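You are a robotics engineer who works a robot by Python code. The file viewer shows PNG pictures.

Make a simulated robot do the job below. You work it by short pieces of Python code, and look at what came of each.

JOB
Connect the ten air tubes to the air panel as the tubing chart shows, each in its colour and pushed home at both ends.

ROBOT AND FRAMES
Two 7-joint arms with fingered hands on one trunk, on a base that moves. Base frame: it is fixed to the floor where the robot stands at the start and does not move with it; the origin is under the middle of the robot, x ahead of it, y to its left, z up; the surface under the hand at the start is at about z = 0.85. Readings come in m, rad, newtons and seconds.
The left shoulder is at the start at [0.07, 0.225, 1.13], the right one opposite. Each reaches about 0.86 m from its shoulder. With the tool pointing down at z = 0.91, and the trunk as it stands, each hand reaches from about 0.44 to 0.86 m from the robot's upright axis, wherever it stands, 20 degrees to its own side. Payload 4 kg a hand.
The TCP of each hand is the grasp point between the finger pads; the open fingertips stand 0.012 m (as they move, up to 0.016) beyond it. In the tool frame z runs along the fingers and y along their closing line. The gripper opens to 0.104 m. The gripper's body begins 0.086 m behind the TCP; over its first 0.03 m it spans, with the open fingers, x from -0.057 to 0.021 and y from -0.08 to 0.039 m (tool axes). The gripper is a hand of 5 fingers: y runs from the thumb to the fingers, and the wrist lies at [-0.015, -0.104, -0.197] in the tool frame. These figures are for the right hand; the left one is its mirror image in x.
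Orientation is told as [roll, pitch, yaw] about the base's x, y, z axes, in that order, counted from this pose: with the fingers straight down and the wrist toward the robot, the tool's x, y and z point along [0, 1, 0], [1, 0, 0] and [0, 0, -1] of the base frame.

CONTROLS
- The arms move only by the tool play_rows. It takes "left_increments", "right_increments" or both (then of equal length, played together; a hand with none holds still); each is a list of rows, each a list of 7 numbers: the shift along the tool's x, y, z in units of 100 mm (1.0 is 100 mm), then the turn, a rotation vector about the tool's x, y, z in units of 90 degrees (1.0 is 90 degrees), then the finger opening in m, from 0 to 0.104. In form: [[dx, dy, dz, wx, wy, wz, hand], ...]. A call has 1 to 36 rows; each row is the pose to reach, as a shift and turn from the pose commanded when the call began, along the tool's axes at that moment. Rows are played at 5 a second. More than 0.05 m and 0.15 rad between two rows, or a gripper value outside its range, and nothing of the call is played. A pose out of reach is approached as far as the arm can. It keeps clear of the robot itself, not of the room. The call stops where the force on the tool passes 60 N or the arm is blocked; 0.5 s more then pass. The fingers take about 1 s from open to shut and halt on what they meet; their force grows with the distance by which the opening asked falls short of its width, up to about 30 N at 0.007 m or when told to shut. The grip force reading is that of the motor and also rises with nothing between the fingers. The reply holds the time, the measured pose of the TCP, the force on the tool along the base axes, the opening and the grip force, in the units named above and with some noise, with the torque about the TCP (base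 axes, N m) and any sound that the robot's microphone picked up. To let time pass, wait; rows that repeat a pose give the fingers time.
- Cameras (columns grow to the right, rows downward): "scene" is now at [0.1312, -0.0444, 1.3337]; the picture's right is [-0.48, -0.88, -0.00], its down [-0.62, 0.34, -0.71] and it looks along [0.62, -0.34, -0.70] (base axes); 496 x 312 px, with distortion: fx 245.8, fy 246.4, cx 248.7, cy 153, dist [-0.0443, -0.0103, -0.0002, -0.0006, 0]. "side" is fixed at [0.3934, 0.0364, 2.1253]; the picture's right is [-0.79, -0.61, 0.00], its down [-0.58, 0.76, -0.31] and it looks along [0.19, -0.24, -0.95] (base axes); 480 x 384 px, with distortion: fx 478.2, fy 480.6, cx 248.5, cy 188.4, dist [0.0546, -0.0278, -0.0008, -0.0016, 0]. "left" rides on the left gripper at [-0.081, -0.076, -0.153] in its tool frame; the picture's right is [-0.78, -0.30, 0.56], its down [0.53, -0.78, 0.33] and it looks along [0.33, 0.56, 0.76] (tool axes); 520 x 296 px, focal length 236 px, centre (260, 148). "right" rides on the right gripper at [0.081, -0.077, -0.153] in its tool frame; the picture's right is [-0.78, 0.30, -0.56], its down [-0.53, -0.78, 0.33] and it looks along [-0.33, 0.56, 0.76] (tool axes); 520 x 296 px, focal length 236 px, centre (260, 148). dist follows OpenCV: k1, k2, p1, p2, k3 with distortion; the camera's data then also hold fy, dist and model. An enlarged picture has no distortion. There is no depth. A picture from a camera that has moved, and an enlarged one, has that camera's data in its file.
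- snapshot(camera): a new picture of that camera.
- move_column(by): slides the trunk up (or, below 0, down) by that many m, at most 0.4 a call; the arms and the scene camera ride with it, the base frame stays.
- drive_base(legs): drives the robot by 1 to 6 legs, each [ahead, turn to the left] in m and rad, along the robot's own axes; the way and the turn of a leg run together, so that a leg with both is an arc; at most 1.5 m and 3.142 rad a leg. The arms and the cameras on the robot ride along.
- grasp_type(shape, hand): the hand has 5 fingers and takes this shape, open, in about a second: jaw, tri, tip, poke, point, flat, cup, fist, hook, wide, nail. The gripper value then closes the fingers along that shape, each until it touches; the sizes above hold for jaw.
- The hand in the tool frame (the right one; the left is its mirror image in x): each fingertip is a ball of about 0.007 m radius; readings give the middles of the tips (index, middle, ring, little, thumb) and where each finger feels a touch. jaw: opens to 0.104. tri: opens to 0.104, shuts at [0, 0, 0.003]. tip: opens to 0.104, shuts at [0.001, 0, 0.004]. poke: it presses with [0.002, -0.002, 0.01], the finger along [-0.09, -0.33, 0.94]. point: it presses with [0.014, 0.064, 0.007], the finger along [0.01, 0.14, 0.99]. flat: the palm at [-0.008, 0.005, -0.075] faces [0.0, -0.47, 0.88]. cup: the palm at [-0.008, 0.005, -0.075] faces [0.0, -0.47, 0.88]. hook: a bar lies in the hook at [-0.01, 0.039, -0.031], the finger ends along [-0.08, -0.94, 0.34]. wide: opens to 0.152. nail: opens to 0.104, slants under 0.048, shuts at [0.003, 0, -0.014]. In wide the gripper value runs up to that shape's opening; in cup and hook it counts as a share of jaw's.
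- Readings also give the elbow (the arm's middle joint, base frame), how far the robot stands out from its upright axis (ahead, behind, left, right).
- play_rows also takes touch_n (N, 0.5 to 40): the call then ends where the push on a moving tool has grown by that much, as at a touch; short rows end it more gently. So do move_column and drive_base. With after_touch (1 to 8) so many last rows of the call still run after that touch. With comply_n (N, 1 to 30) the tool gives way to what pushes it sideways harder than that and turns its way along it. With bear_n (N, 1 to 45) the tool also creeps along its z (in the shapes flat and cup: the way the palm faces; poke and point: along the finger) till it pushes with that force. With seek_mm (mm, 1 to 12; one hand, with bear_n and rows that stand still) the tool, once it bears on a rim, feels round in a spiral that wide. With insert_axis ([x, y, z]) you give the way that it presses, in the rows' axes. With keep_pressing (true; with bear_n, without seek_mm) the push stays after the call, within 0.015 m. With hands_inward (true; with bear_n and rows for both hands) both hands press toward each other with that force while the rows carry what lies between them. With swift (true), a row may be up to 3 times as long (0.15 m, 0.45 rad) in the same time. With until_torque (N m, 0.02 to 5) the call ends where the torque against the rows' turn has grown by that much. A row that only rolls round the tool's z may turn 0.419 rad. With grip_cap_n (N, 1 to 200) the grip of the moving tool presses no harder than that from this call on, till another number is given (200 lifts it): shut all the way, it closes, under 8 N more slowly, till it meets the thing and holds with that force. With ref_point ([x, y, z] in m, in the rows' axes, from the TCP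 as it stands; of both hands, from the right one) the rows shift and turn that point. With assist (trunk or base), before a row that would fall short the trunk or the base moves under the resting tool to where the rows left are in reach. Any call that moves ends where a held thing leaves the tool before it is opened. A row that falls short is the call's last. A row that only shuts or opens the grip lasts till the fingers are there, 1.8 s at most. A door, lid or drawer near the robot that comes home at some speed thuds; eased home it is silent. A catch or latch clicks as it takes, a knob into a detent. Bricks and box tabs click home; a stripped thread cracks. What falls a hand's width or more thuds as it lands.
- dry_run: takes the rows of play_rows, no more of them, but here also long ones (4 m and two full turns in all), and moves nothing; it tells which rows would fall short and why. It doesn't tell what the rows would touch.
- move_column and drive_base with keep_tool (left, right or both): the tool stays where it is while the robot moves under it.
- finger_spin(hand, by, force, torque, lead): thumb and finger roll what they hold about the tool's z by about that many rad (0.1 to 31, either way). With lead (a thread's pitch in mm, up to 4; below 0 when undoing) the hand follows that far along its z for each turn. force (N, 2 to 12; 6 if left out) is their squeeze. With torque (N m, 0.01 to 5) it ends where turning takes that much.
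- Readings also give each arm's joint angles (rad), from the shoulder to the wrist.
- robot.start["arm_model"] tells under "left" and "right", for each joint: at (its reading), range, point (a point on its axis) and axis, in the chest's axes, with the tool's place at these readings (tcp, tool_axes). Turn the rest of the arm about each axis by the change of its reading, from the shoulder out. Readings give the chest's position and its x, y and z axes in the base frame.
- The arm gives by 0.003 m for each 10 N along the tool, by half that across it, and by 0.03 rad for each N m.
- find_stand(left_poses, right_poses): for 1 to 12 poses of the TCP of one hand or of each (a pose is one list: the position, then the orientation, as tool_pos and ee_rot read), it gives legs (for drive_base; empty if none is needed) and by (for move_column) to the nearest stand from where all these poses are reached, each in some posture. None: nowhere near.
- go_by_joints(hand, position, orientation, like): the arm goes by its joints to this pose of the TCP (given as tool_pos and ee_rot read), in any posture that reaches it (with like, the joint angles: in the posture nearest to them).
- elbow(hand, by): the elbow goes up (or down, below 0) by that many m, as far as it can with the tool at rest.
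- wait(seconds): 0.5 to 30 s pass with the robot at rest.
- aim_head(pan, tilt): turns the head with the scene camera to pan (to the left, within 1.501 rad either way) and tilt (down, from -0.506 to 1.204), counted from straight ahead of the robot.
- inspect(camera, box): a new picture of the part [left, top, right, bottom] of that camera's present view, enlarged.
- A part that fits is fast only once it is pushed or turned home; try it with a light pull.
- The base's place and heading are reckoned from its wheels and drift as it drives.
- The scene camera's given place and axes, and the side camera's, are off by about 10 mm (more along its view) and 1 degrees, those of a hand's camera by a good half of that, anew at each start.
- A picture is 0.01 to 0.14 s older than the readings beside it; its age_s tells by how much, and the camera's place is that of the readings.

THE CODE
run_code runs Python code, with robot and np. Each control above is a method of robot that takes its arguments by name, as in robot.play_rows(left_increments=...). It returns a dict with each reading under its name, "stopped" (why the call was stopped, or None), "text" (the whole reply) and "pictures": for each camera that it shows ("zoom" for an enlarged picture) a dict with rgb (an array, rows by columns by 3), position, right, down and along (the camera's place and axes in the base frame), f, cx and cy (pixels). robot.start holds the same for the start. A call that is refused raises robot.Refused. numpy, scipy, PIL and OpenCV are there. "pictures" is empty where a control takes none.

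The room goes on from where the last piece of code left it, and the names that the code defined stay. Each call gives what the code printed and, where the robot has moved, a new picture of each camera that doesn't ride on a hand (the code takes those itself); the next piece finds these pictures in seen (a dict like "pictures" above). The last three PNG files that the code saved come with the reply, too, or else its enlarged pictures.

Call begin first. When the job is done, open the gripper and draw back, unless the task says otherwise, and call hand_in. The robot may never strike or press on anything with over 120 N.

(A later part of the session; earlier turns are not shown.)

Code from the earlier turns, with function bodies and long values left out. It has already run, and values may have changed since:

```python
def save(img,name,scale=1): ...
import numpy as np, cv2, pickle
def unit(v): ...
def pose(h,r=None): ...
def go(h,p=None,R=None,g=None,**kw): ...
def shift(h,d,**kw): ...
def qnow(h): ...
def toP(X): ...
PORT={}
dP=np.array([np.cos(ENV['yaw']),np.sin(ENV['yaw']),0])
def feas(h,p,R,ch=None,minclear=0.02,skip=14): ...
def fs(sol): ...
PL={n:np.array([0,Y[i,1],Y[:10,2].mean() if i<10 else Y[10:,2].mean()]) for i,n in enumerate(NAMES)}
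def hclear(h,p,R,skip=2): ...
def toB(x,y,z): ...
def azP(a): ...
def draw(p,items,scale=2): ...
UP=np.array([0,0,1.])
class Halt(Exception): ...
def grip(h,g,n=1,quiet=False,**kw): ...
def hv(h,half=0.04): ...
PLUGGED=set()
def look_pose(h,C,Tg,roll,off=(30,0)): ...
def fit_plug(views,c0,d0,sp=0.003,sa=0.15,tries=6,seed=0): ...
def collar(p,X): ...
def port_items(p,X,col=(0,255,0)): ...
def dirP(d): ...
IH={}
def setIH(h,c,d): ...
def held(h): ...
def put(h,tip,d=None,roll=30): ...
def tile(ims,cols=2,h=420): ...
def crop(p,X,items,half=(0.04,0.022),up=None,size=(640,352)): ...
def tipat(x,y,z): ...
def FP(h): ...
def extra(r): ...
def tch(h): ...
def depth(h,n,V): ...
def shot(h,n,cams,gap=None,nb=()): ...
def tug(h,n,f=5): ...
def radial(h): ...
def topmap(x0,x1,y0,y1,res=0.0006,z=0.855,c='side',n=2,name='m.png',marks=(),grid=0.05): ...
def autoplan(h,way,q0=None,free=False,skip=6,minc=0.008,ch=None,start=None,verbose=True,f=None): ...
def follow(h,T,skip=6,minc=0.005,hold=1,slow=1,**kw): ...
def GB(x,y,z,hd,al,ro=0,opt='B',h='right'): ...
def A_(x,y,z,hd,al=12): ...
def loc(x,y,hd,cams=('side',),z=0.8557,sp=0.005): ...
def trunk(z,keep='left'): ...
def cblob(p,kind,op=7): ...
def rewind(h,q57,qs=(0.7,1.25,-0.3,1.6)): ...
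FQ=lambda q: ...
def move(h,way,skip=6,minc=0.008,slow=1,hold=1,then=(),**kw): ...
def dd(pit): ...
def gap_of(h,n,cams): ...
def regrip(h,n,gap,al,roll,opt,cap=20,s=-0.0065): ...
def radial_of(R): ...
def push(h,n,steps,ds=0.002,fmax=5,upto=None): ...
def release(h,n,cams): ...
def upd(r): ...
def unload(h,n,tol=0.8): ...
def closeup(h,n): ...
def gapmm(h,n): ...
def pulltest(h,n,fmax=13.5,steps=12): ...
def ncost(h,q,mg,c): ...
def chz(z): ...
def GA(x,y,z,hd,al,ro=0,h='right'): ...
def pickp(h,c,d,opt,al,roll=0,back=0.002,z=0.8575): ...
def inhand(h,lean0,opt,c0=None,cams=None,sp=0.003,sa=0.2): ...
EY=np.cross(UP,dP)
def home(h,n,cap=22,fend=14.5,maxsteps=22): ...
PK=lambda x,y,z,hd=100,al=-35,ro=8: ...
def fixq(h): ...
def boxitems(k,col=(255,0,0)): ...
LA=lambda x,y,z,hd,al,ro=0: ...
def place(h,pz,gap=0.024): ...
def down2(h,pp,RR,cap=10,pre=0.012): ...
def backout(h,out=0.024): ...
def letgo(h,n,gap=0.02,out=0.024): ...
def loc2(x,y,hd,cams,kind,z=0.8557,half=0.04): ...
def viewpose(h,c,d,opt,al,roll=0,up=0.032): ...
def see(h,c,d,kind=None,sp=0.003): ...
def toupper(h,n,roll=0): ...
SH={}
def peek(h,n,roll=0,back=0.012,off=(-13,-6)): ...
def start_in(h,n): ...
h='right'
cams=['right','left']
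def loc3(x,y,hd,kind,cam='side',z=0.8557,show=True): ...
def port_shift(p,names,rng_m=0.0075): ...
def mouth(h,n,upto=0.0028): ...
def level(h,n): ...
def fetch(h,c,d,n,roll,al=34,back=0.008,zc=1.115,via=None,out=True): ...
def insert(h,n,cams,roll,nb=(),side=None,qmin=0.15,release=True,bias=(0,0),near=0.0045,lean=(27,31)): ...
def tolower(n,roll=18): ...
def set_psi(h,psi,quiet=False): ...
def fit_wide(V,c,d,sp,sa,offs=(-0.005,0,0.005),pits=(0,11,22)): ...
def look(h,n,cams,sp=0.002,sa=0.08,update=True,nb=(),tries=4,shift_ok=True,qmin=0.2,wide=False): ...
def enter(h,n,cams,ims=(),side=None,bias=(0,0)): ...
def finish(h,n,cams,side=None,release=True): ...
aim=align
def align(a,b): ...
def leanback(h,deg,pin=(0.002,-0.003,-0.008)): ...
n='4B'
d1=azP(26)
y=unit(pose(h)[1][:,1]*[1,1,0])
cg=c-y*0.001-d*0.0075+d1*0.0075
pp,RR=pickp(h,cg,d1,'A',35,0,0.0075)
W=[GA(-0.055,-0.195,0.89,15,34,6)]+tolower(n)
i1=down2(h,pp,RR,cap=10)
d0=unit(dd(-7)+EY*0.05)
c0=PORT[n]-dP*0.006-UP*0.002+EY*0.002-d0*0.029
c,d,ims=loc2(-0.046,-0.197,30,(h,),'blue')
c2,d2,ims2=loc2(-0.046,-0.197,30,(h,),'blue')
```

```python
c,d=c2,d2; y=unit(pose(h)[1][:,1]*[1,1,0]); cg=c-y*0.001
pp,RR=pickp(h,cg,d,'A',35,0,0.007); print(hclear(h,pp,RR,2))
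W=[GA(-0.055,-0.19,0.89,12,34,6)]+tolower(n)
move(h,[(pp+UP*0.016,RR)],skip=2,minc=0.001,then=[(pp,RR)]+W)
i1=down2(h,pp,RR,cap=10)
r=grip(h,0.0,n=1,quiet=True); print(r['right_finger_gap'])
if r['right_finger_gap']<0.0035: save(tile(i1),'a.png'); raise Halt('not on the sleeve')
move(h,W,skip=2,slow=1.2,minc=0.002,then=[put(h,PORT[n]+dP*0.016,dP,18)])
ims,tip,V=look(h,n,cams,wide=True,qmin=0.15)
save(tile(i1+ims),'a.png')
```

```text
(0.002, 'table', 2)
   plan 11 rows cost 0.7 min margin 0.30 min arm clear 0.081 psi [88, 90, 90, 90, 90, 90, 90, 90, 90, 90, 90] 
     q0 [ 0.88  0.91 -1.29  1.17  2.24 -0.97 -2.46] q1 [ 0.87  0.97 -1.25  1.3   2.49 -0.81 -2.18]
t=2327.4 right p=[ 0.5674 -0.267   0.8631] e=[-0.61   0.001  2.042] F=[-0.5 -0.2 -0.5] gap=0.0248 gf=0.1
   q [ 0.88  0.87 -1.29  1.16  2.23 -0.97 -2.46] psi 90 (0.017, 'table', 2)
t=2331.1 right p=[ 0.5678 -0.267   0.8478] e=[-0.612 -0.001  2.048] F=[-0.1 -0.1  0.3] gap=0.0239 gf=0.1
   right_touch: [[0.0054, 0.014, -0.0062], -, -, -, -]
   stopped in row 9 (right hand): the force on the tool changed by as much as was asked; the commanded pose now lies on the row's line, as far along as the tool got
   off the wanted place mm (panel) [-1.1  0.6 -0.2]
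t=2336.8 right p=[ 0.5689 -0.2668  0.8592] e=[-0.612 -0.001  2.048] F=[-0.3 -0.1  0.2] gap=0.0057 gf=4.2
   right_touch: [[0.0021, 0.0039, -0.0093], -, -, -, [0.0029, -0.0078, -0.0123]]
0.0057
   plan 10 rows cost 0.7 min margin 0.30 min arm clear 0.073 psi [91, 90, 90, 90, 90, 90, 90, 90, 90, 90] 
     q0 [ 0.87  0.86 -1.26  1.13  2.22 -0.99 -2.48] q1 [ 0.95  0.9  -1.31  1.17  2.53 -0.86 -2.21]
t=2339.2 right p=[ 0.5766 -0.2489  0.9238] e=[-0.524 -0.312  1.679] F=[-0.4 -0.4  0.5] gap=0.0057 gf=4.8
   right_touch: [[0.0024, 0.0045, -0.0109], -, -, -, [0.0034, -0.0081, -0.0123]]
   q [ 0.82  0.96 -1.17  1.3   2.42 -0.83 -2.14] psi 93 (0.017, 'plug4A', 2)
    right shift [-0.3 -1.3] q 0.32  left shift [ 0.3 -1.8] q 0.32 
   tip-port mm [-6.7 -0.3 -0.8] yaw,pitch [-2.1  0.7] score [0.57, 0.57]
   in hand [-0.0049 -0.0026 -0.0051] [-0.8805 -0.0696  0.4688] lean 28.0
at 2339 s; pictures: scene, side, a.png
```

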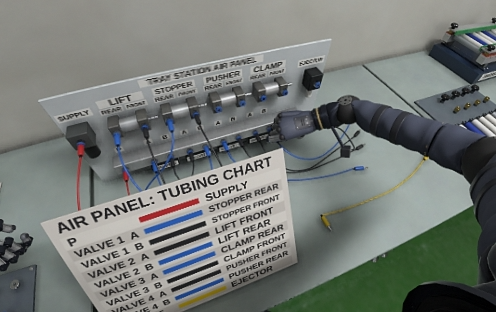

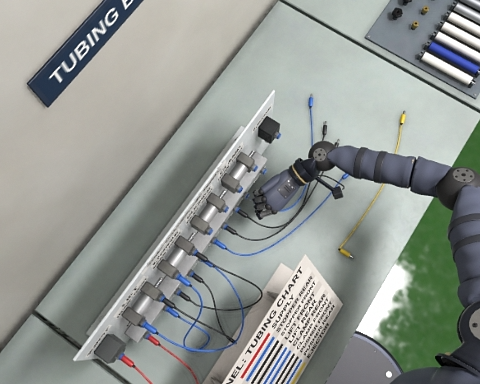

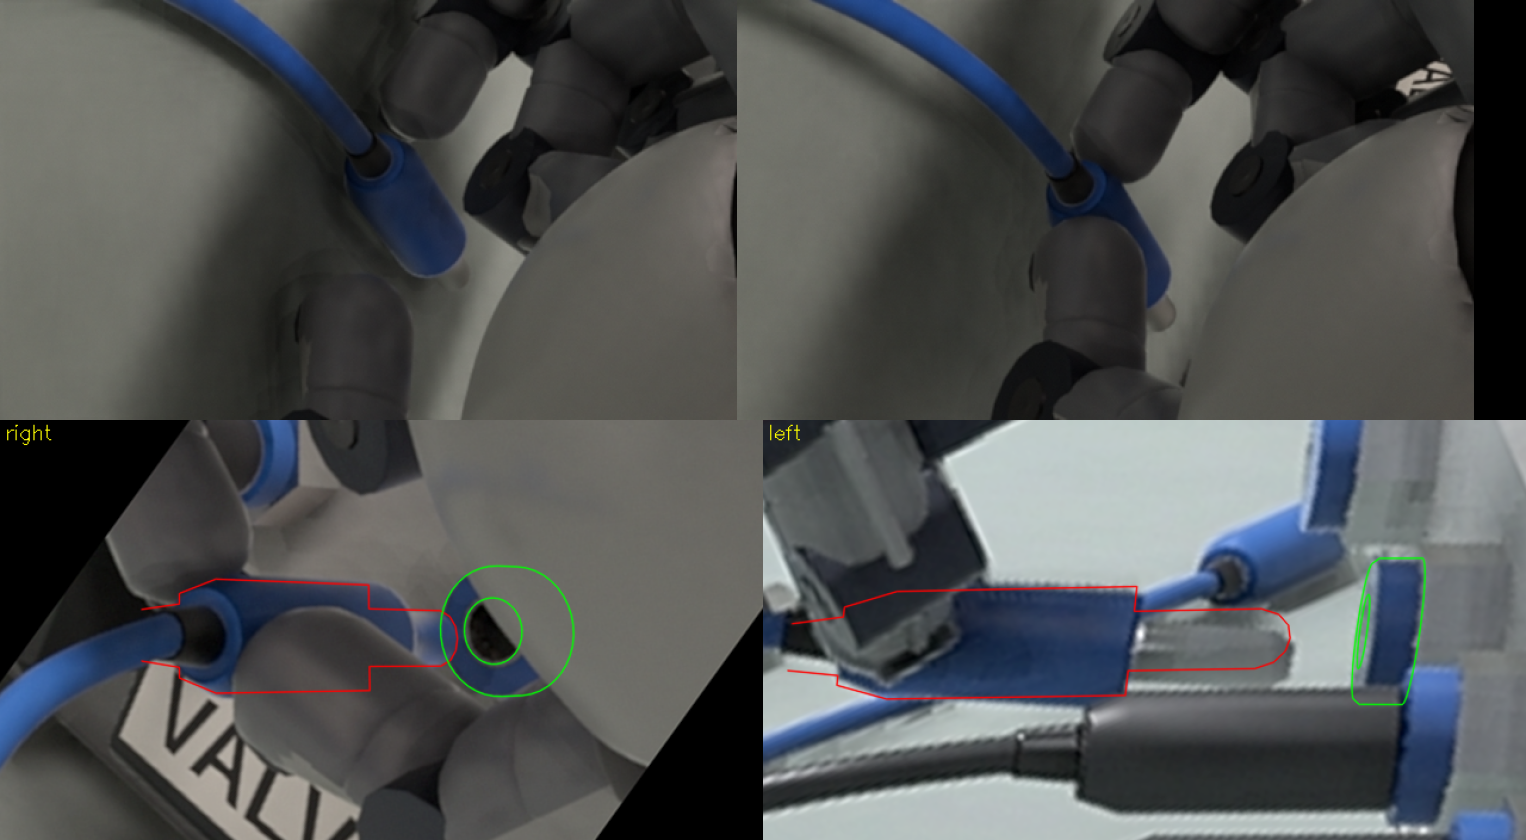

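```python
c,d=held(h); d0=unit(dd(-3.5)-EY*0.02); setIH(h,c+UP*0.0003,d0)
ims,tip,V=look(h,n,cams,sp=0.001,sa=0.04,qmin=0.15,nb=('5',))
save(tile(ims),'a.png')
```

```text
in hand [-0.0051 -0.0025 -0.0054] [-0.8428 -0.0756  0.5329] lean 32.2
    right shift [-0.3 -1.3] q 0.32  left shift [ 0.1 -1.5] q 0.38 
   tip-port mm [-6.3  0.3 -2.4] yaw,pitch [-0.9 -2.7] score [0.568, 0.568]
   in hand [-0.0053 -0.0025 -0.0049] [-0.8499 -0.0667  0.5227] lean 31.5
at 2339 s; pictures: a.png
```

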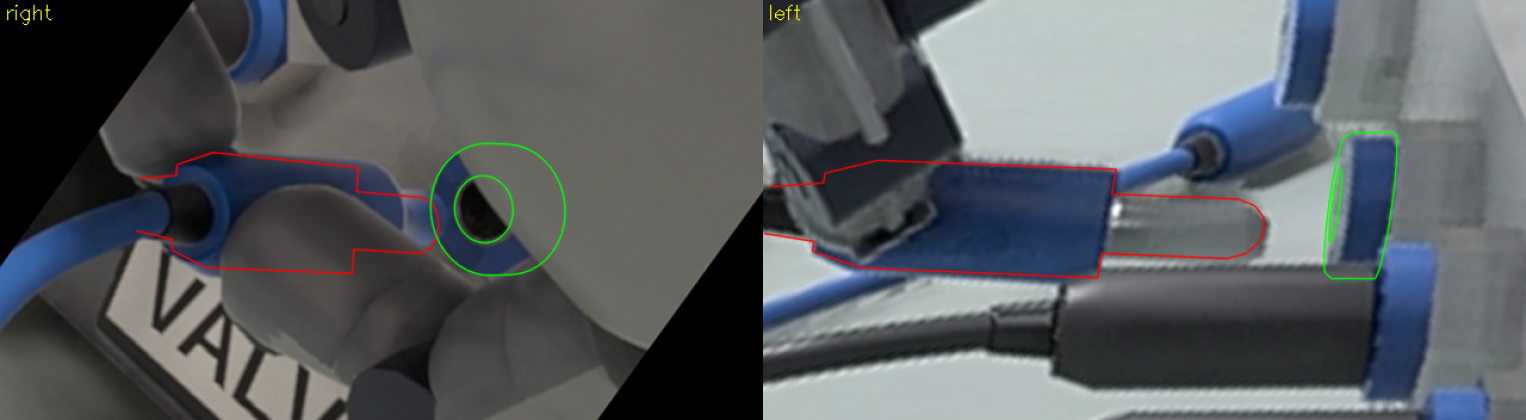

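```python
ims=aim(h,n,cams,18,nb=('5',),lean=(27,32))
s=enter(h,n,cams,ims,bias=(0,-0.0002))
```

```text
right shift [ 0.8 -1.8] q 0.27  left shift [ 0.5 -1.8] q 0.38 
   tip-port mm [-4.3  0.4 -0.5] yaw,pitch [2.1 0.4] score [0.671, 0.666]
   in hand [-0.0041 -0.0036 -0.0051] [-0.8504 -0.029   0.5253] lean 31.7
   mouth -0.8:0.1 | 1.4:0.5 | 2.5:-0.1 | 3.3:0.2
   level by mm [-0.   1.1  0.2]
   push (mm:N) 5.3:2.5 | 6.4:4.5 | 8.8:4.1  F [-4.1  0.  -0.4] gf 13.0 gap 0.0057
at 2350 s; pictures: scene, side, a.png
```

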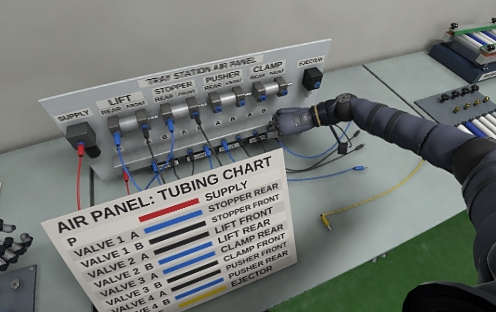

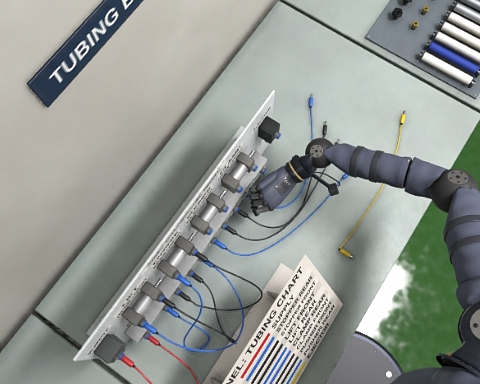

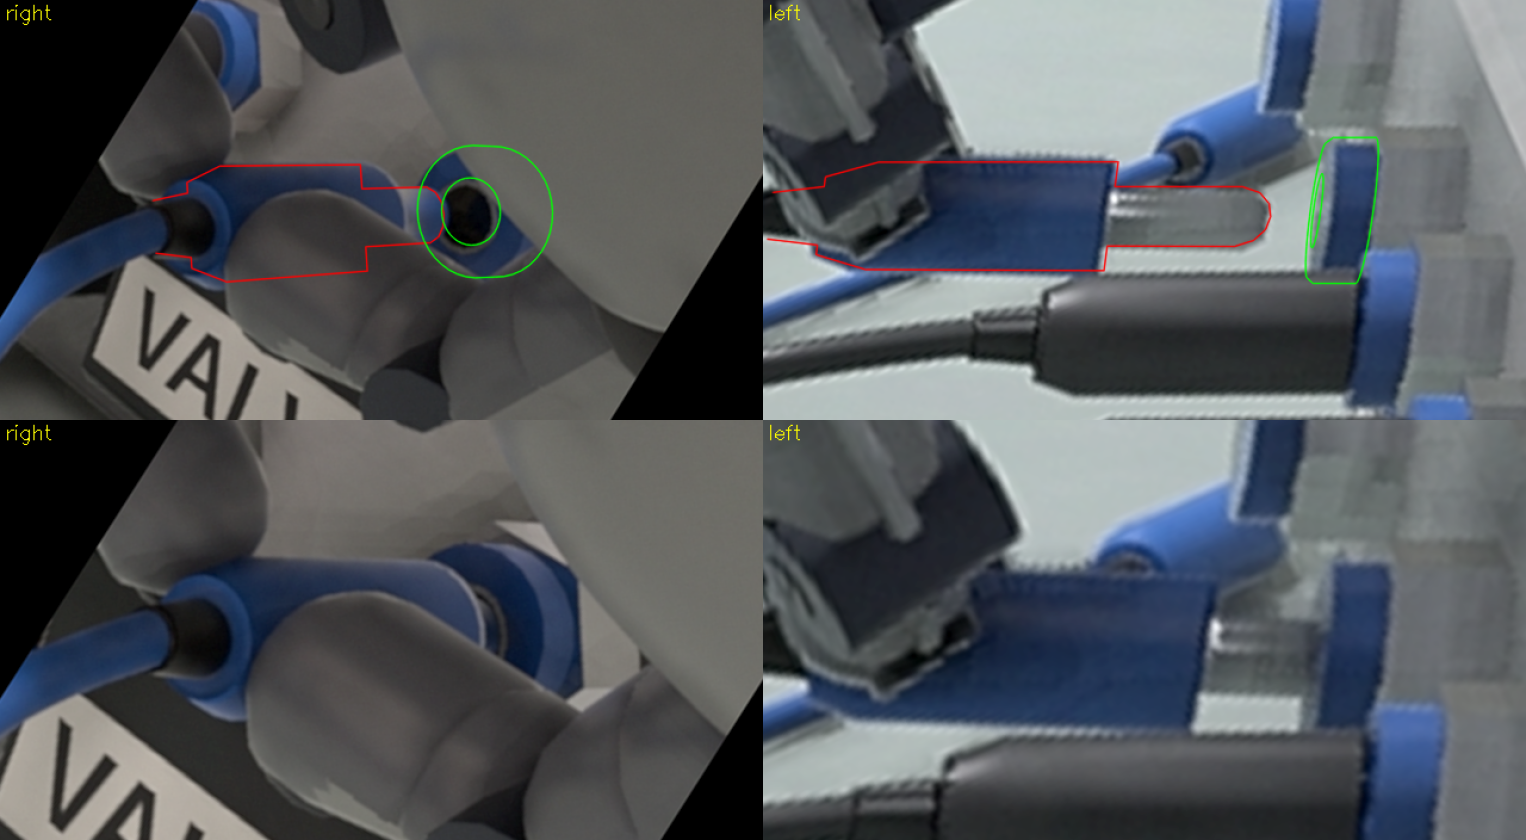

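```python
s=finish(h,n,cams)
if s:
    move(h,[GA(-0.06,-0.20,0.975,0,28,14),GA(-0.075,-0.27,1.0,0,28,5),GA(-0.08,-0.40,1.15,-15,28,0),GA(-0.2,-0.62,1.15,-45,35,0)],skip=2,minc=0.001)
    topmap(-0.43,0.1,-0.78,0.05,name='b.png')
```

```text
** 2356.2 heard: snap
   home (mm:N) 9.3:6.6 | 10.6:8.0 | 11.1:9.2 | 13.0:10.2 | 13.4:11.5 | 16.8:9.8* | 18.1:10.3* | 18.3:14.3* | 17.5:14.0* | 20.6:15.1*  F [-15.1   0.9   1.2] gf 22.1 gap 0.0051
   unloaded [ 0.2 -0.3 -0.7]
t=2368.7 right p=[ 0.5869 -0.2564  0.9497] e=[-0.575 -0.313  1.71 ] F=[-0.2 -0.9  0.2] gap=0.0205 gf=0.2
   q [ 0.857  0.976 -1.154  1.304  2.438 -0.862 -2.164] psi 94 (0.022, 'uports', 15)
   SNAP ['1A', '1B', '2A', '2B', '3A', '3B', '4A', '4B', 'LF', 'LR', 'P', 'SF', 'SR', 'SUP']
   plan 22 rows cost 3.6 min margin 0.30 min arm clear 0.098 psi [93, 90, 90, 90, 90, 97, 112, 112, 112, 112, 112] 
     q0 [ 0.86  0.98 -1.15  1.3   2.44 -0.86 -2.16] q1 [-0.37  1.37  0.72  1.14  1.86 -1.19 -1.68]
t=2377.4 right p=[ 0.4552 -0.7158  1.142 ] e=[-0.614  0.001  0.859] F=[-0.1 -0.9  0. ] gap=0.0205 gf=0.0
   q [-0.1   1.29  0.63  1.15  1.68 -1.29 -1.66] psi 124 (0.296, 'table', 2)
at 2377 s; pictures: scene, side, a.png, b.png
```

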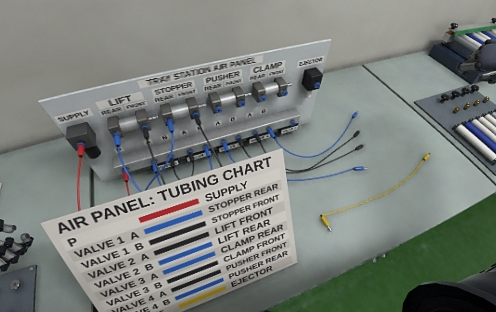

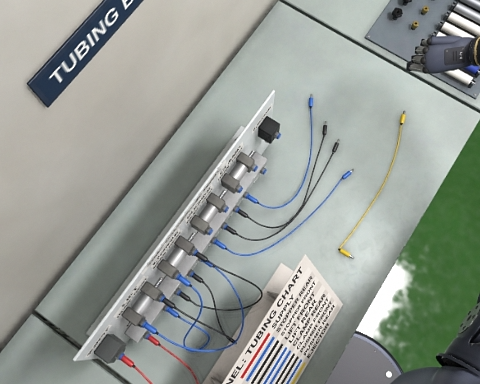

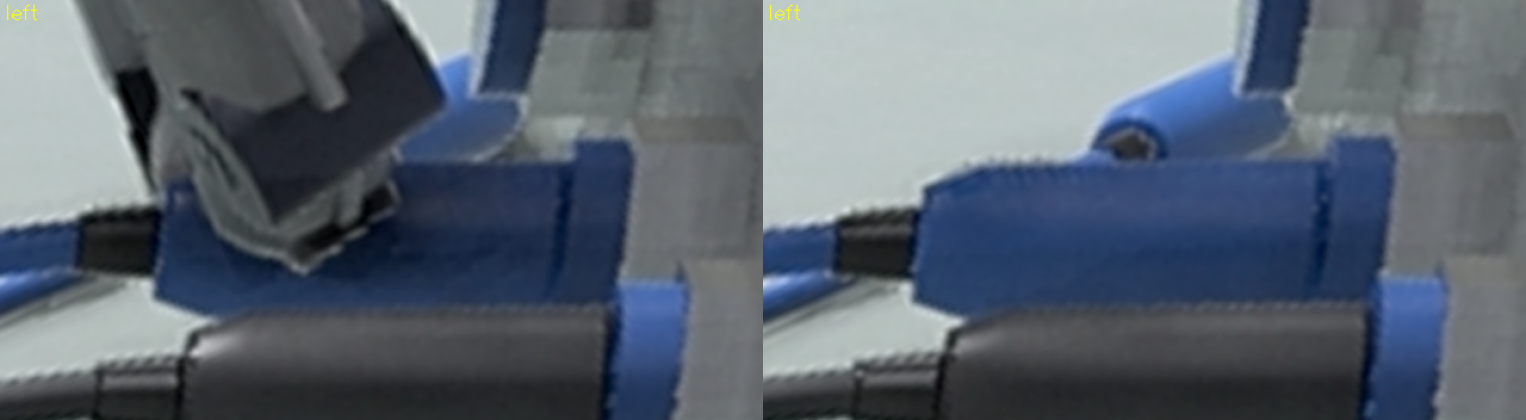

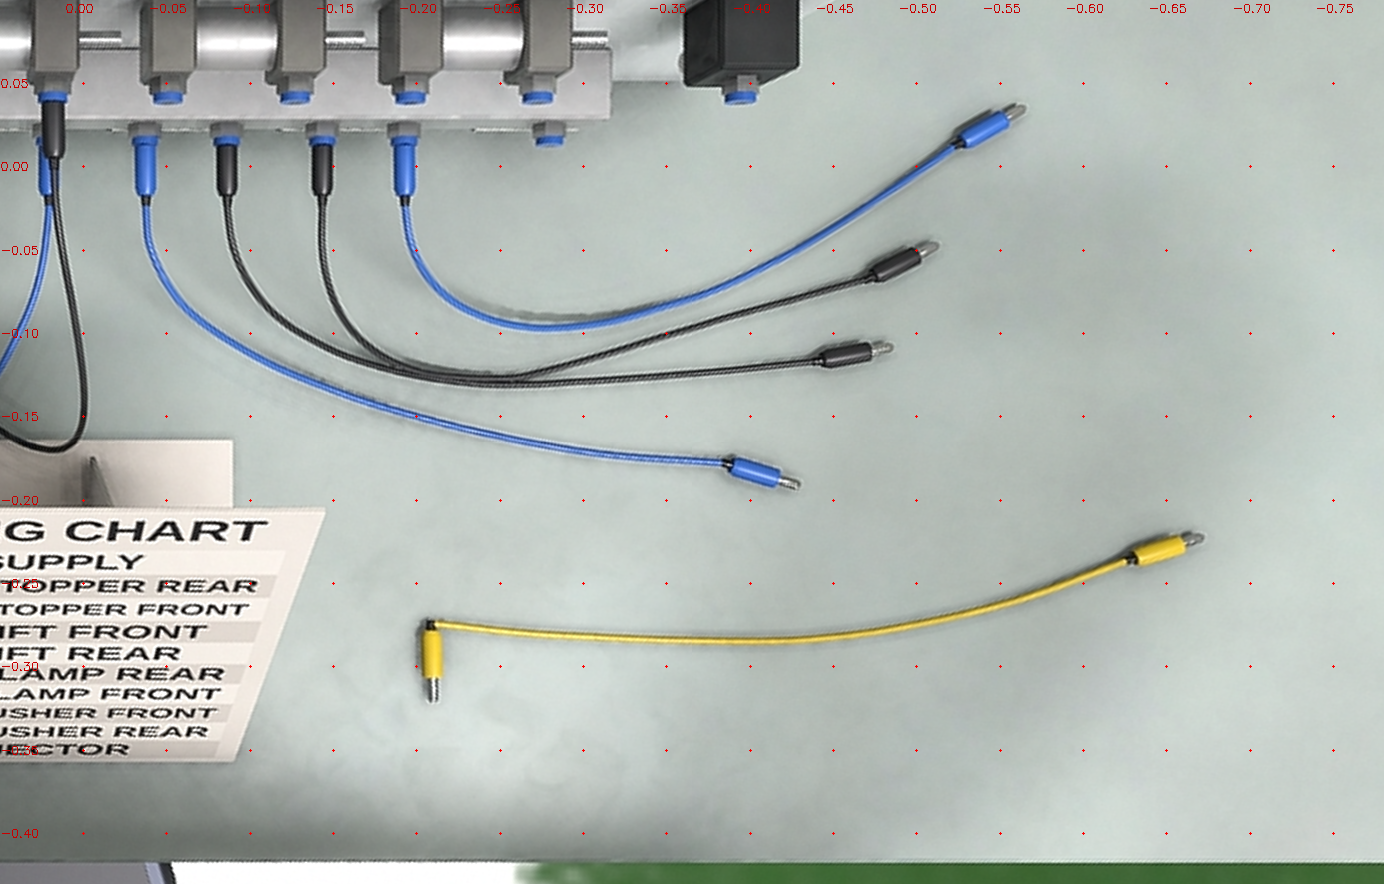

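```python
IH[h]=(np.array([-0.001,-0.0028,-0.009]),unit([-0.88,-0.04,0.47]))
P0=set(PLUGGED); PLUGGED.update(['PR','PF','CR','CF'])
print('5 after uppers',[hclear(h,*put(h,PORT['5']+dP*x,dP,18),2) for x in (-0.01,0.003,0.016)])
PLUGGED.clear(); PLUGGED.update(P0)
lp=look_pose('left',toB(-0.075,0.57,1.19),PORT['PF']-dP*0.01,-5)[:2]
move('left',[lp],skip=2)
n='PR'; c,d,i1=loc3(0.022,-0.54,-62,'blue'); save(tile(i1),'a.png')
Y=toP(c)[0]; hd=dirP(d)[0]; pp,RR=pickp(h,c,d,'A',34,0,0.008); yn=PL[n][1]
via=[GA(Y[0]-0.012,Y[1]+0.012,0.91,hd*0.9,34,0),GA(-0.04,-0.47,1.02,-30,32,-2),GA(-0.065,-0.36,1.12,-8,30,-4),GA(-0.06,-0.16,1.12,-4,28,-4)]
W=via+[GA(-0.052,yn-0.02,1.105,0,28,-4),put(h,PORT[n]-dP*0.012+UP*0.018,dP,-4),put(h,PORT[n]-dP*0.010,dP,-4),put(h,PORT[n]+dP*0.016,dP,-4)]
T=autoplan(h,[(pp+UP*0.12,RR),(pp+UP*0.02,RR),(pp,RR)]+W,skip=2,minc=0.001,f=FQ)
print([hclear(h,*put(h,PORT[n]+dP*0.016,dP,r_),2) for r_ in (-8,-4,0,5,10)])
```

```text
5 after uppers [(0.036, 'lports', 11), (0.027, 'lports', 9), (0.016, 'lports', 2)]
   plan 5 rows cost 1.1 min margin 0.44 min arm clear 0.138 psi [82, 90, 90, 97, 97] 
     q0 [ 0.12  1.4  -0.47  1.65  2.43 -1.23  1.48] q1 [-0.2   1.33  0.14  1.78  2.39 -1.38  1.74]
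t=2380.5 left p=[0.4104 0.3043 1.1372] e=[ 2.654  1.418 -1.971] F=[-1.2  0.3 -0.7] gap=0.0199 gf=0.0
   q [-0.21  1.34  0.14  1.78  2.4  -1.37  1.74] psi 97 (0.08, 'chart', 2)
   sleeve at [ 0.0219 -0.5397  0.8557] heading -61.5 size [11.7 29.1]
   no posture at row 15 of 44 [ 0.0245 -0.5414  0.8479]
[(0.004, 'plugSF', 4), (0.008, 'plugSF', 4), (0.011, 'plugSF', 4), (0.013, 'uports', 3), (0.013, 'uports', 3)]
at 2380 s; pictures: scene, side, a.png
```

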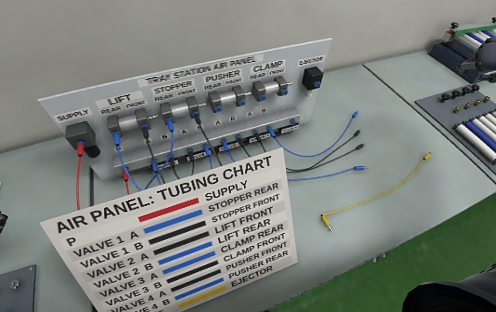

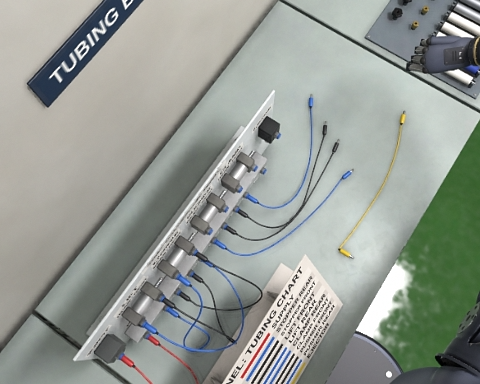

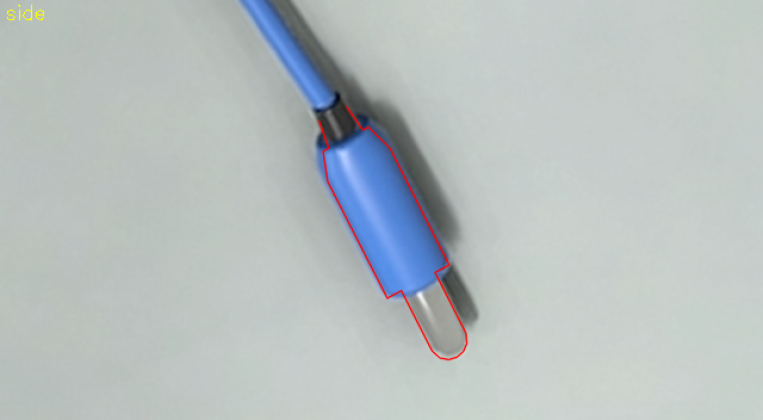

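```python
print(fs(feas('left',*pose('left'),ch=chz(1.27))))
trunk(1.27,'both'); print(qnow('left').round(2))
W=via+[GA(-0.052,yn-0.02,1.105,0,28,0),put(h,PORT[n]-dP*0.012+UP*0.018,dP,0),put(h,PORT[n]-dP*0.010,dP,0),put(h,PORT[n]+dP*0.016,dP,0)]
T=autoplan(h,[(pp+UP*0.12,RR),(pp+UP*0.02,RR),(pp,RR)]+W,skip=2,minc=0.001,f=FQ)
vp=viewpose(h,c,d,'A',34); grip(h,0.024,n=1,quiet=True)
move(h,[(pp+UP*0.12,RR),vp],skip=2,minc=0.001,then=[(pp+UP*0.012,RR),(pp,RR)]+W)
c2,d2,ims2=see(h,c,d,'blue'); print(toP(c2),dirP(d2))
save(tile(ims2),'a.png')
```

```text
N[ -45, 135]#9 P[ -30, 135]#11
   trunk 1.2703 None (0.078, 'chart', 0) (0.313, 'chart', 39)
[-0.22  1.37  0.22  1.8   2.42 -1.4   1.8 ]
   plan 45 rows cost 4.0 min margin 0.30 min arm clear 0.115 psi [122, 105, 97, 82, 82, 82, 82, 82, 82, 82, 82, 82] 
     q0 [-0.12  1.35  0.65  1.14  1.72 -1.31 -1.63] q1 [ 1.63  0.77 -1.76  1.68  1.85 -0.66 -1.08]
   plan 45 rows cost 4.0 min margin 0.30 min arm clear 0.115 psi [122, 105, 97, 82, 82, 82, 82, 82, 82, 82, 82, 82] 
     q0 [-0.12  1.35  0.65  1.14  1.72 -1.31 -1.63] q1 [ 1.63  0.77 -1.76  1.68  1.85 -0.66 -1.08]
t=2388.2 right p=[ 0.6463 -0.6229  0.8807] e=[-0.596  0.     0.562] F=[-0.1  0.4 -0.2] gap=0.0238 gf=0.1
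   q [ 0.94  0.98 -1.17  0.73  1.87 -0.43 -1.39] psi 89 (0.035, 'table', 2)
   blob [ 0.0255 -0.5382  0.8557]
   plug at [ 0.0229 -0.5347  0.8557] heading -61.4 score 0.45
[[ 0.0216 -0.5354  0.8557]] [-61.4   0. ]
at 2388 s; pictures: scene, side, a.png
```

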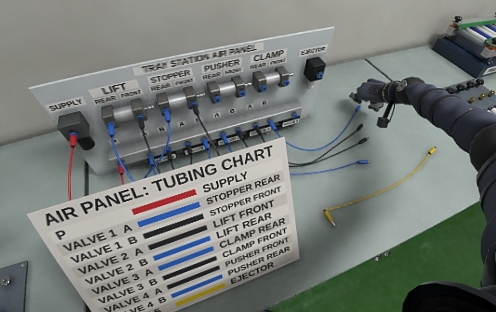

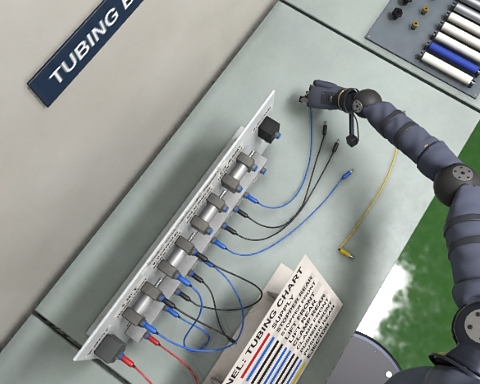

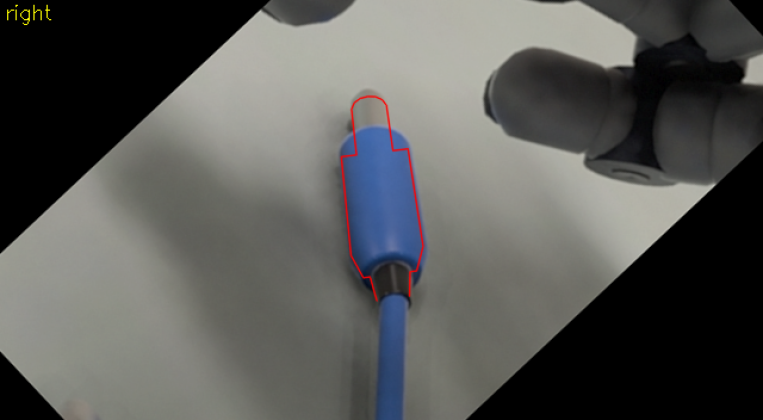

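```python
def lift(h,c,d,al,back):
    pp,RR=pickp(h,c,d,'A',al,0,back)
    IH[h]=(np.array([-0.002,-0.003,-0.0085]),unit([-0.87,-0.04,0.49]))
    i1=down2(h,pp,RR,cap=10); r=grip(h,0.0,n=1,quiet=True)
    if r[h+'_finger_gap']<0.0035: save(tile(i1),'a.png'); raise Halt('not on the sleeve')
    return i1
i1=lift(h,c2,d2,34,0.006)
W=via+[GA(-0.055,yn-0.02,1.105,0,28,0),put(h,PORT[n]-dP*0.015+UP*0.018,dP,0),put(h,PORT[n]-dP*0.013,dP,0)]
move(h,W,skip=2,slow=1.5,minc=0.002,then=[put(h,PORT[n]+dP*0.016,dP,0)])
SH.clear(); ims,tip,V=look(h,n,cams,wide=True,qmin=0.15)
save(tile(i1+ims),'a.png')
```

```text
t=2392.4 right p=[ 0.6645 -0.6148  0.8477] e=[-0.593  0.002  0.571] F=[0.3 0.4 0.8] gap=0.0238 gf=0.0
   right_touch: [-, -, -, -, [0.0075, -0.0145, -0.008]]
   stopped in row 8 (right hand): the force on the tool changed by as much as was asked; the commanded pose now lies on the row's line, as far along as the tool got
   off the wanted place mm (panel) [-0.  -0.1 -0.2]
t=2398.1 right p=[ 0.6644 -0.6148  0.8593] e=[-0.593  0.003  0.571] F=[ 0.4  1.3 -0.3] gap=0.006 gf=4.3
   right_touch: [[0.003, 0.004, -0.0113], -, -, -, [0.0039, -0.0071, -0.0126]]
   plan 30 rows cost 1.2 min margin 0.30 min arm clear 0.110 psi [95, 82, 82, 82, 82, 82, 82, 82, 82, 82] 
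     q0 [ 0.94  0.85 -1.08  0.53  1.92 -0.46 -1.56] q1 [ 1.62  0.78 -1.76  1.7   1.82 -0.64 -1.07]
t=2407.4 right p=[ 0.5636 -0.1017  1.0533] e=[-0.508  0.002  1.677] F=[ 1.  -0.2 -0.5] gap=0.0056 gf=4.6
   right_touch: [[0.0002, 0.0024, -0.0085], -, -, -, [-0.0011, -0.0082, -0.0071]]
   q [ 1.42  0.84 -1.51  1.82  1.59 -0.76 -0.94] psi 93 (0.022, 'chart', 22)
    right shift [-0.3 -3.4] q 0.27  left shift [-0.5 -3.7] q 0.51 
   tip-port mm [-18.8  -0.1  13.4] yaw,pitch [ 1.8 22.6] score [0.332, 0.326]
   in hand [-0.0006 -0.0028 -0.0119] [-0.9936 -0.0074  0.113 ] lean 6.5
at 2407 s; pictures: scene, side, a.png
```

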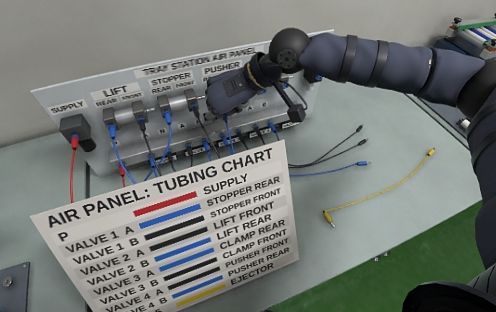

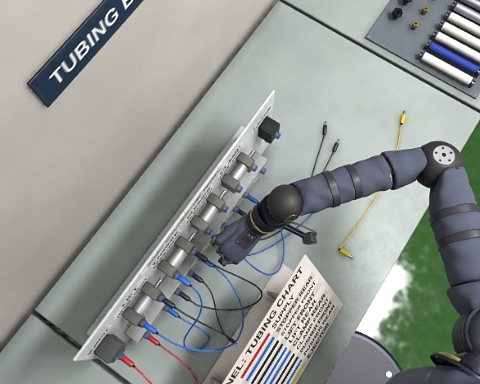

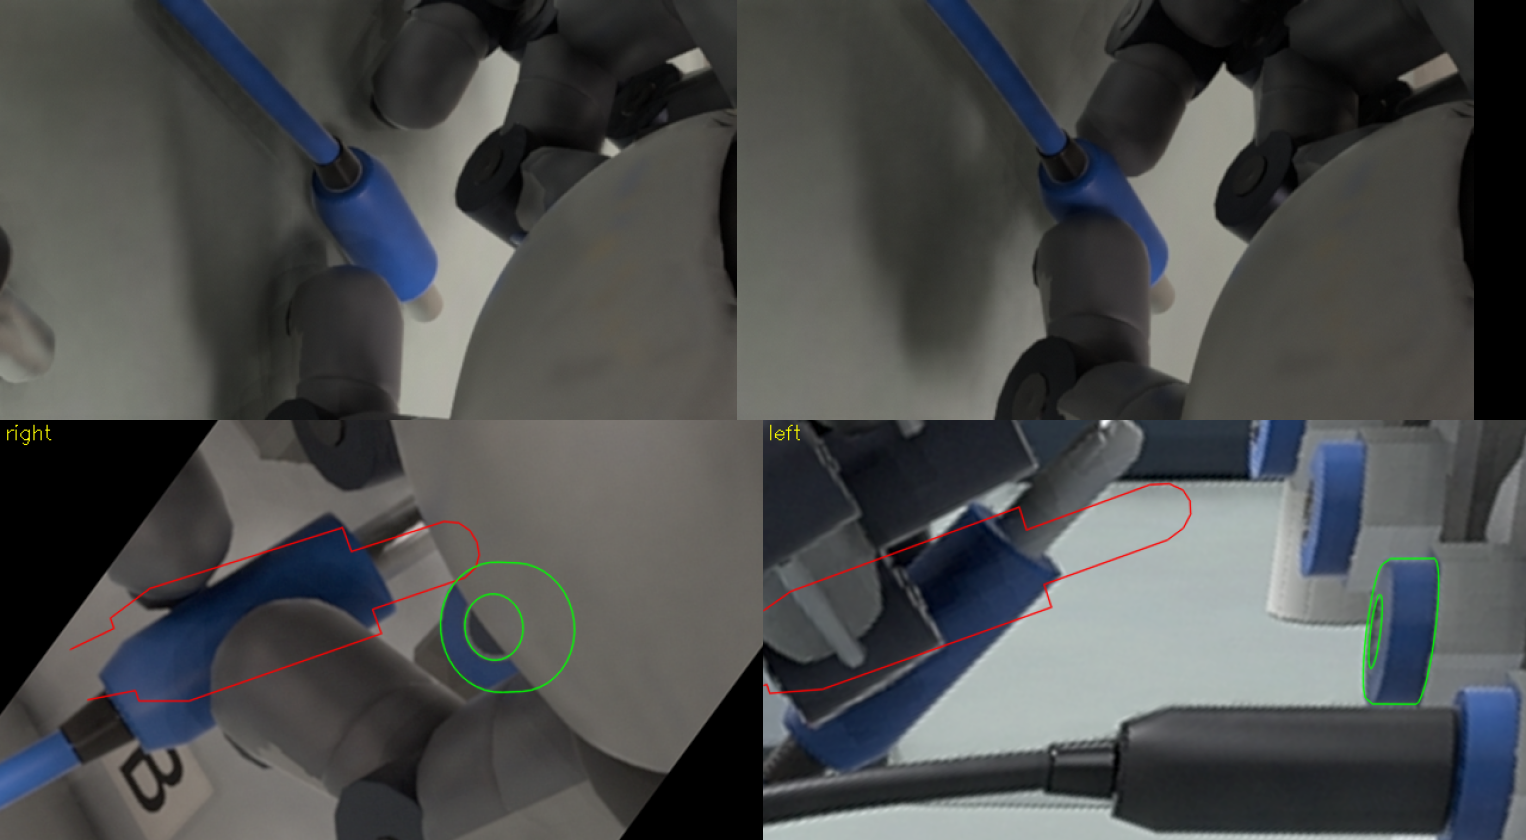

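```python
p,R=pose(h); pin=p+R@np.array([0.001,-0.003,-0.008]); d0=dd(44); setIH(h,pin+d0*0.003,d0)
ims,tip,V=look(h,n,cams,wide=True,qmin=0.15)
save(tile(ims),'a.png')
for roll in (0,8):
  for x in (0.003,0.009):
    print(roll,x,[ (p_,hclear(h,*put(h,PORT[n]+dP*x,dd(p_),roll),2)) for p_ in (5,10,15,20)])
```

```text
in hand [-0.0019 -0.0031 -0.0088] [-0.9659 -0.0286 -0.2572] lean -14.9
    right shift [-0.2 -3.4] q 0.27  left shift [-0.5 -3.7] q 0.51 
   tip-port mm [-25.7   0.   21.8] yaw,pitch [ 1.5 53.2] score [0.683, 0.68]
   in hand [-0.0011 -0.0024 -0.0074] [-0.9127 -0.0087 -0.4085] lean -24.1
0 0.003 [(5, (-0.01, 'plate', 18)), (10, (-0.003, 'plate', 18)), (15, (-0.0, 'upper', 12)), (20, (0.002, 'uports', 12))]
0 0.009 [(5, (-0.016, 'plate', 18)), (10, (-0.009, 'plate', 18)), (15, (-0.006, 'upper', 12)), (20, (-0.004, 'upper', 12))]
8 0.003 [(5, (-0.011, 'plate', 18)), (10, (-0.003, 'plate', 18)), (15, (0.002, 'upper', 11)), (20, (0.004, 'upper', 11))]
8 0.009 [(5, (-0.017, 'plate', 18)), (10, (-0.009, 'plate', 18)), (15, (-0.003, 'upper', 11)), (20, (-0.002, 'upper', 11))]
at 2407 s; pictures: a.png
```

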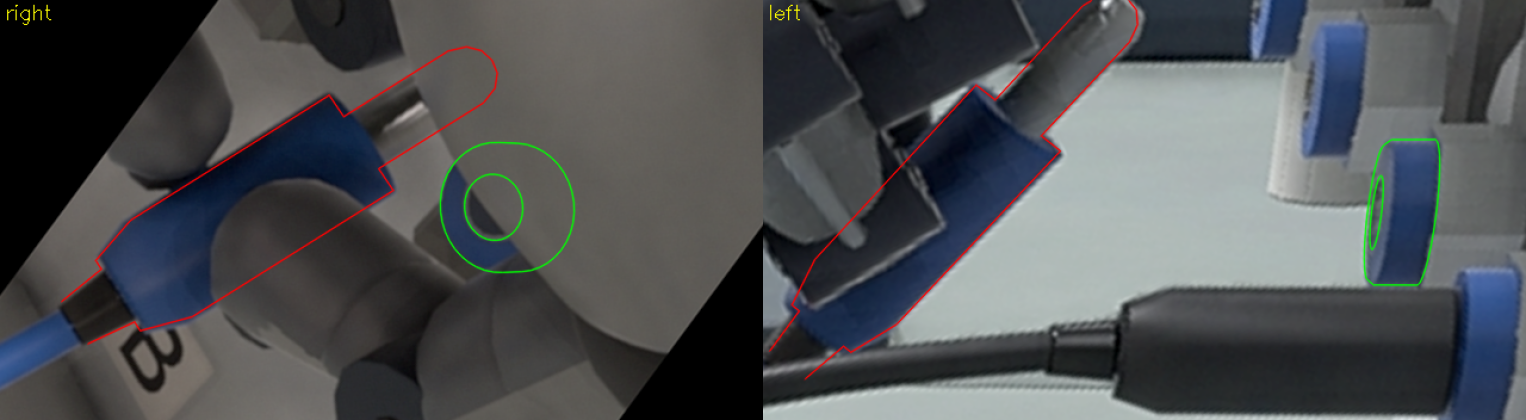

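```python
BK=[GA(-0.055,-0.03,1.08,0,28,0),GA(-0.06,-0.07,1.11,0,28,0),GA(-0.06,-0.16,1.11,-4,28,-4),GA(-0.065,-0.36,1.10,-10,28,-4),GA(-0.04,-0.46,1.01,-32,24,-2),GA(0.008,-0.525,0.91,-55,20,0),GA(0.015,-0.533,0.878,-60,18,0)]
end=GA(0.016,-0.535,0.862,-60,18,0)
T=autoplan(h,BK+[end],skip=2,minc=0.001,f=FQ)
if T is None:
    print(fs(feas('left',*pose('left'),ch=chz(1.22))))
    T=autoplan(h,BK[3:]+[end],start=BK[2],free=True,skip=2,minc=0.001,f=FQ,ch=chz(1.22))
else:
    move(h,BK,skip=2,slow=1.5,minc=0.001,then=[end])
    save(draw(hv(h,0.04),[],1),'a.png')
```

```text
no posture at row 24 of 28 [ 0.0139 -0.5308  0.898 ]
N[ -30, 135]#7 P[ -30, 135]#10
   no posture at row 17 of 20 [ 0.017  -0.5348  0.8819]
at 2407 s; pictures: none, as the robot has not moved
```

```python
for z in (1.27,1.22):
  for (x,y) in ((0.012,-0.53),(0.0,-0.53),(0.005,-0.515)):
    print(z,(x,y),' | '.join('%d/%d: '%(hd,al)+fs(feas(h,*GA(x,y,0.862,hd,al,0),ch=chz(z),minclear=0.01))[:15] for hd,al in ((-62,12),(-62,18),(-62,24),(-75,12),(-75,18))))
```

```text
1.27 (0.012, -0.53) -62/12:                 | -62/18:                 | -62/24:                 | -75/12:                 | -75/18:                
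1.27 (0.0, -0.53) -62/12:                 | -62/18:                 | -62/24: N[-150, 150]#14 | -75/12:                 | -75/18: N[-150, 150]#14
1.27 (0.005, -0.515) -62/12:                 | -62/18:                 | -62/24: N[-150, 150]#14 | -75/12:                 | -75/18: N[-150, 150]#14
1.22 (0.012, -0.53) -62/12:                 | -62/18:                 | -62/24: N[-150, 150]#15 | -75/12:                 | -75/18: N[-150, 150]#15
1.22 (0.0, -0.53) -62/12:                 | -62/18: N[-150, 150]#15 | -62/24: N[-150, 150]#15 | -75/12: N[-150, 150]#15 | -75/18: N[-150, 150]#15
1.22 (0.005, -0.515) -62/12:                 | -62/18: N[-150, 150]#15 | -62/24: N[-150, 150]#15 | -75/12: N[-150, 150]#15 | -75/18: N[-150, 150]#16
at 2407 s; pictures: none, as the robot has not moved
```

```python
move(h,BK[:5],skip=2,slow=1.3,minc=0.001)
trunk(1.22,'both'); print(qnow('left').round(2))
end=GA(0.002,-0.53,0.862,-70,15,0)
move(h,[GA(-0.003,-0.522,0.91,-64,17,0),GA(0.002,-0.53,0.88,-70,15,0)],skip=2,slow=1.5,minc=0.001,then=[end])
i0=draw(hv(h,0.04),[],1)
go(h,*GA(0.002,-0.53,0.869,-70,15,0),step=0.003,touch_n=1.5,quiet=True)
i1=draw(hv(h,0.04),[],1)
grip(h,0.024,n=6,quiet=True); shift(h,UP*0.016,step=0.006,hold=2,quiet=True)
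robot.wait(seconds=1.5)
c,d,ims=loc2(0.006,-0.535,-62,(h,),'blue')
save(tile([i0,i1]+ims),'b.png')
topmap(-0.43,0.1,-0.78,0.05,name='a.png')
```

```text
plan 20 rows cost 0.9 min margin 0.30 min arm clear 0.107 psi [92, 82, 82, 82, 82, 82, 82, 82, 82, 82] 
     q0 [ 1.42  0.84 -1.51  1.82  1.59 -0.76 -0.94] q1 [ 1.37  1.21 -1.57  1.04  2.21 -0.89 -1.68]
t=2413.0 right p=[ 0.6049 -0.5432  0.9993] e=[-0.421  0.036  1.083] F=[ 1.  -0.7  1. ] gap=0.005 gf=4.5
   right_touch: [[-0.0003, 0.0037, -0.0071], -, -, -, [-0.0011, -0.0082, -0.007]]
   q [ 1.26  1.2  -1.41  1.04  2.13 -0.92 -1.65] psi 87 (0.077, 'ej', 4)
   trunk 1.2194 None (0.078, 'chart', 0) (0.084, 'ej', 6)
[-0.2   1.41  0.32  1.82  2.47 -1.44  1.9 ]
   plan 10 rows cost 0.7 min margin 0.28 min arm clear 0.162 psi [91, 90, 82, 82, 82, 82, 82, 82, 82, 82] 
     q0 [ 1.4   1.24 -1.42  1.09  2.06 -1.02 -1.55] q1 [ 1.19  0.83 -1.45  0.32  2.22 -0.77 -1.35]
t=2418.0 right p=[ 0.6442 -0.6121  0.8681] e=[-0.264 -0.001  0.417] F=[ 1.5 -0.5  0.5] gap=0.005 gf=4.4
   right_touch: [[0.0013, 0.003, -0.0074], -, -, -, [-0.001, -0.0083, -0.0068]]
   q [ 1.19  0.92 -1.4   0.49  2.07 -0.75 -1.22] psi 86 (0.026, 'table', 2)
   blob [ 0.0009 -0.5378  0.8557]
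   plug at [ 0.0001 -0.5368  0.8557] heading -67.6 score 0.33
at 2424 s; pictures: scene, side, b.png, a.png
```

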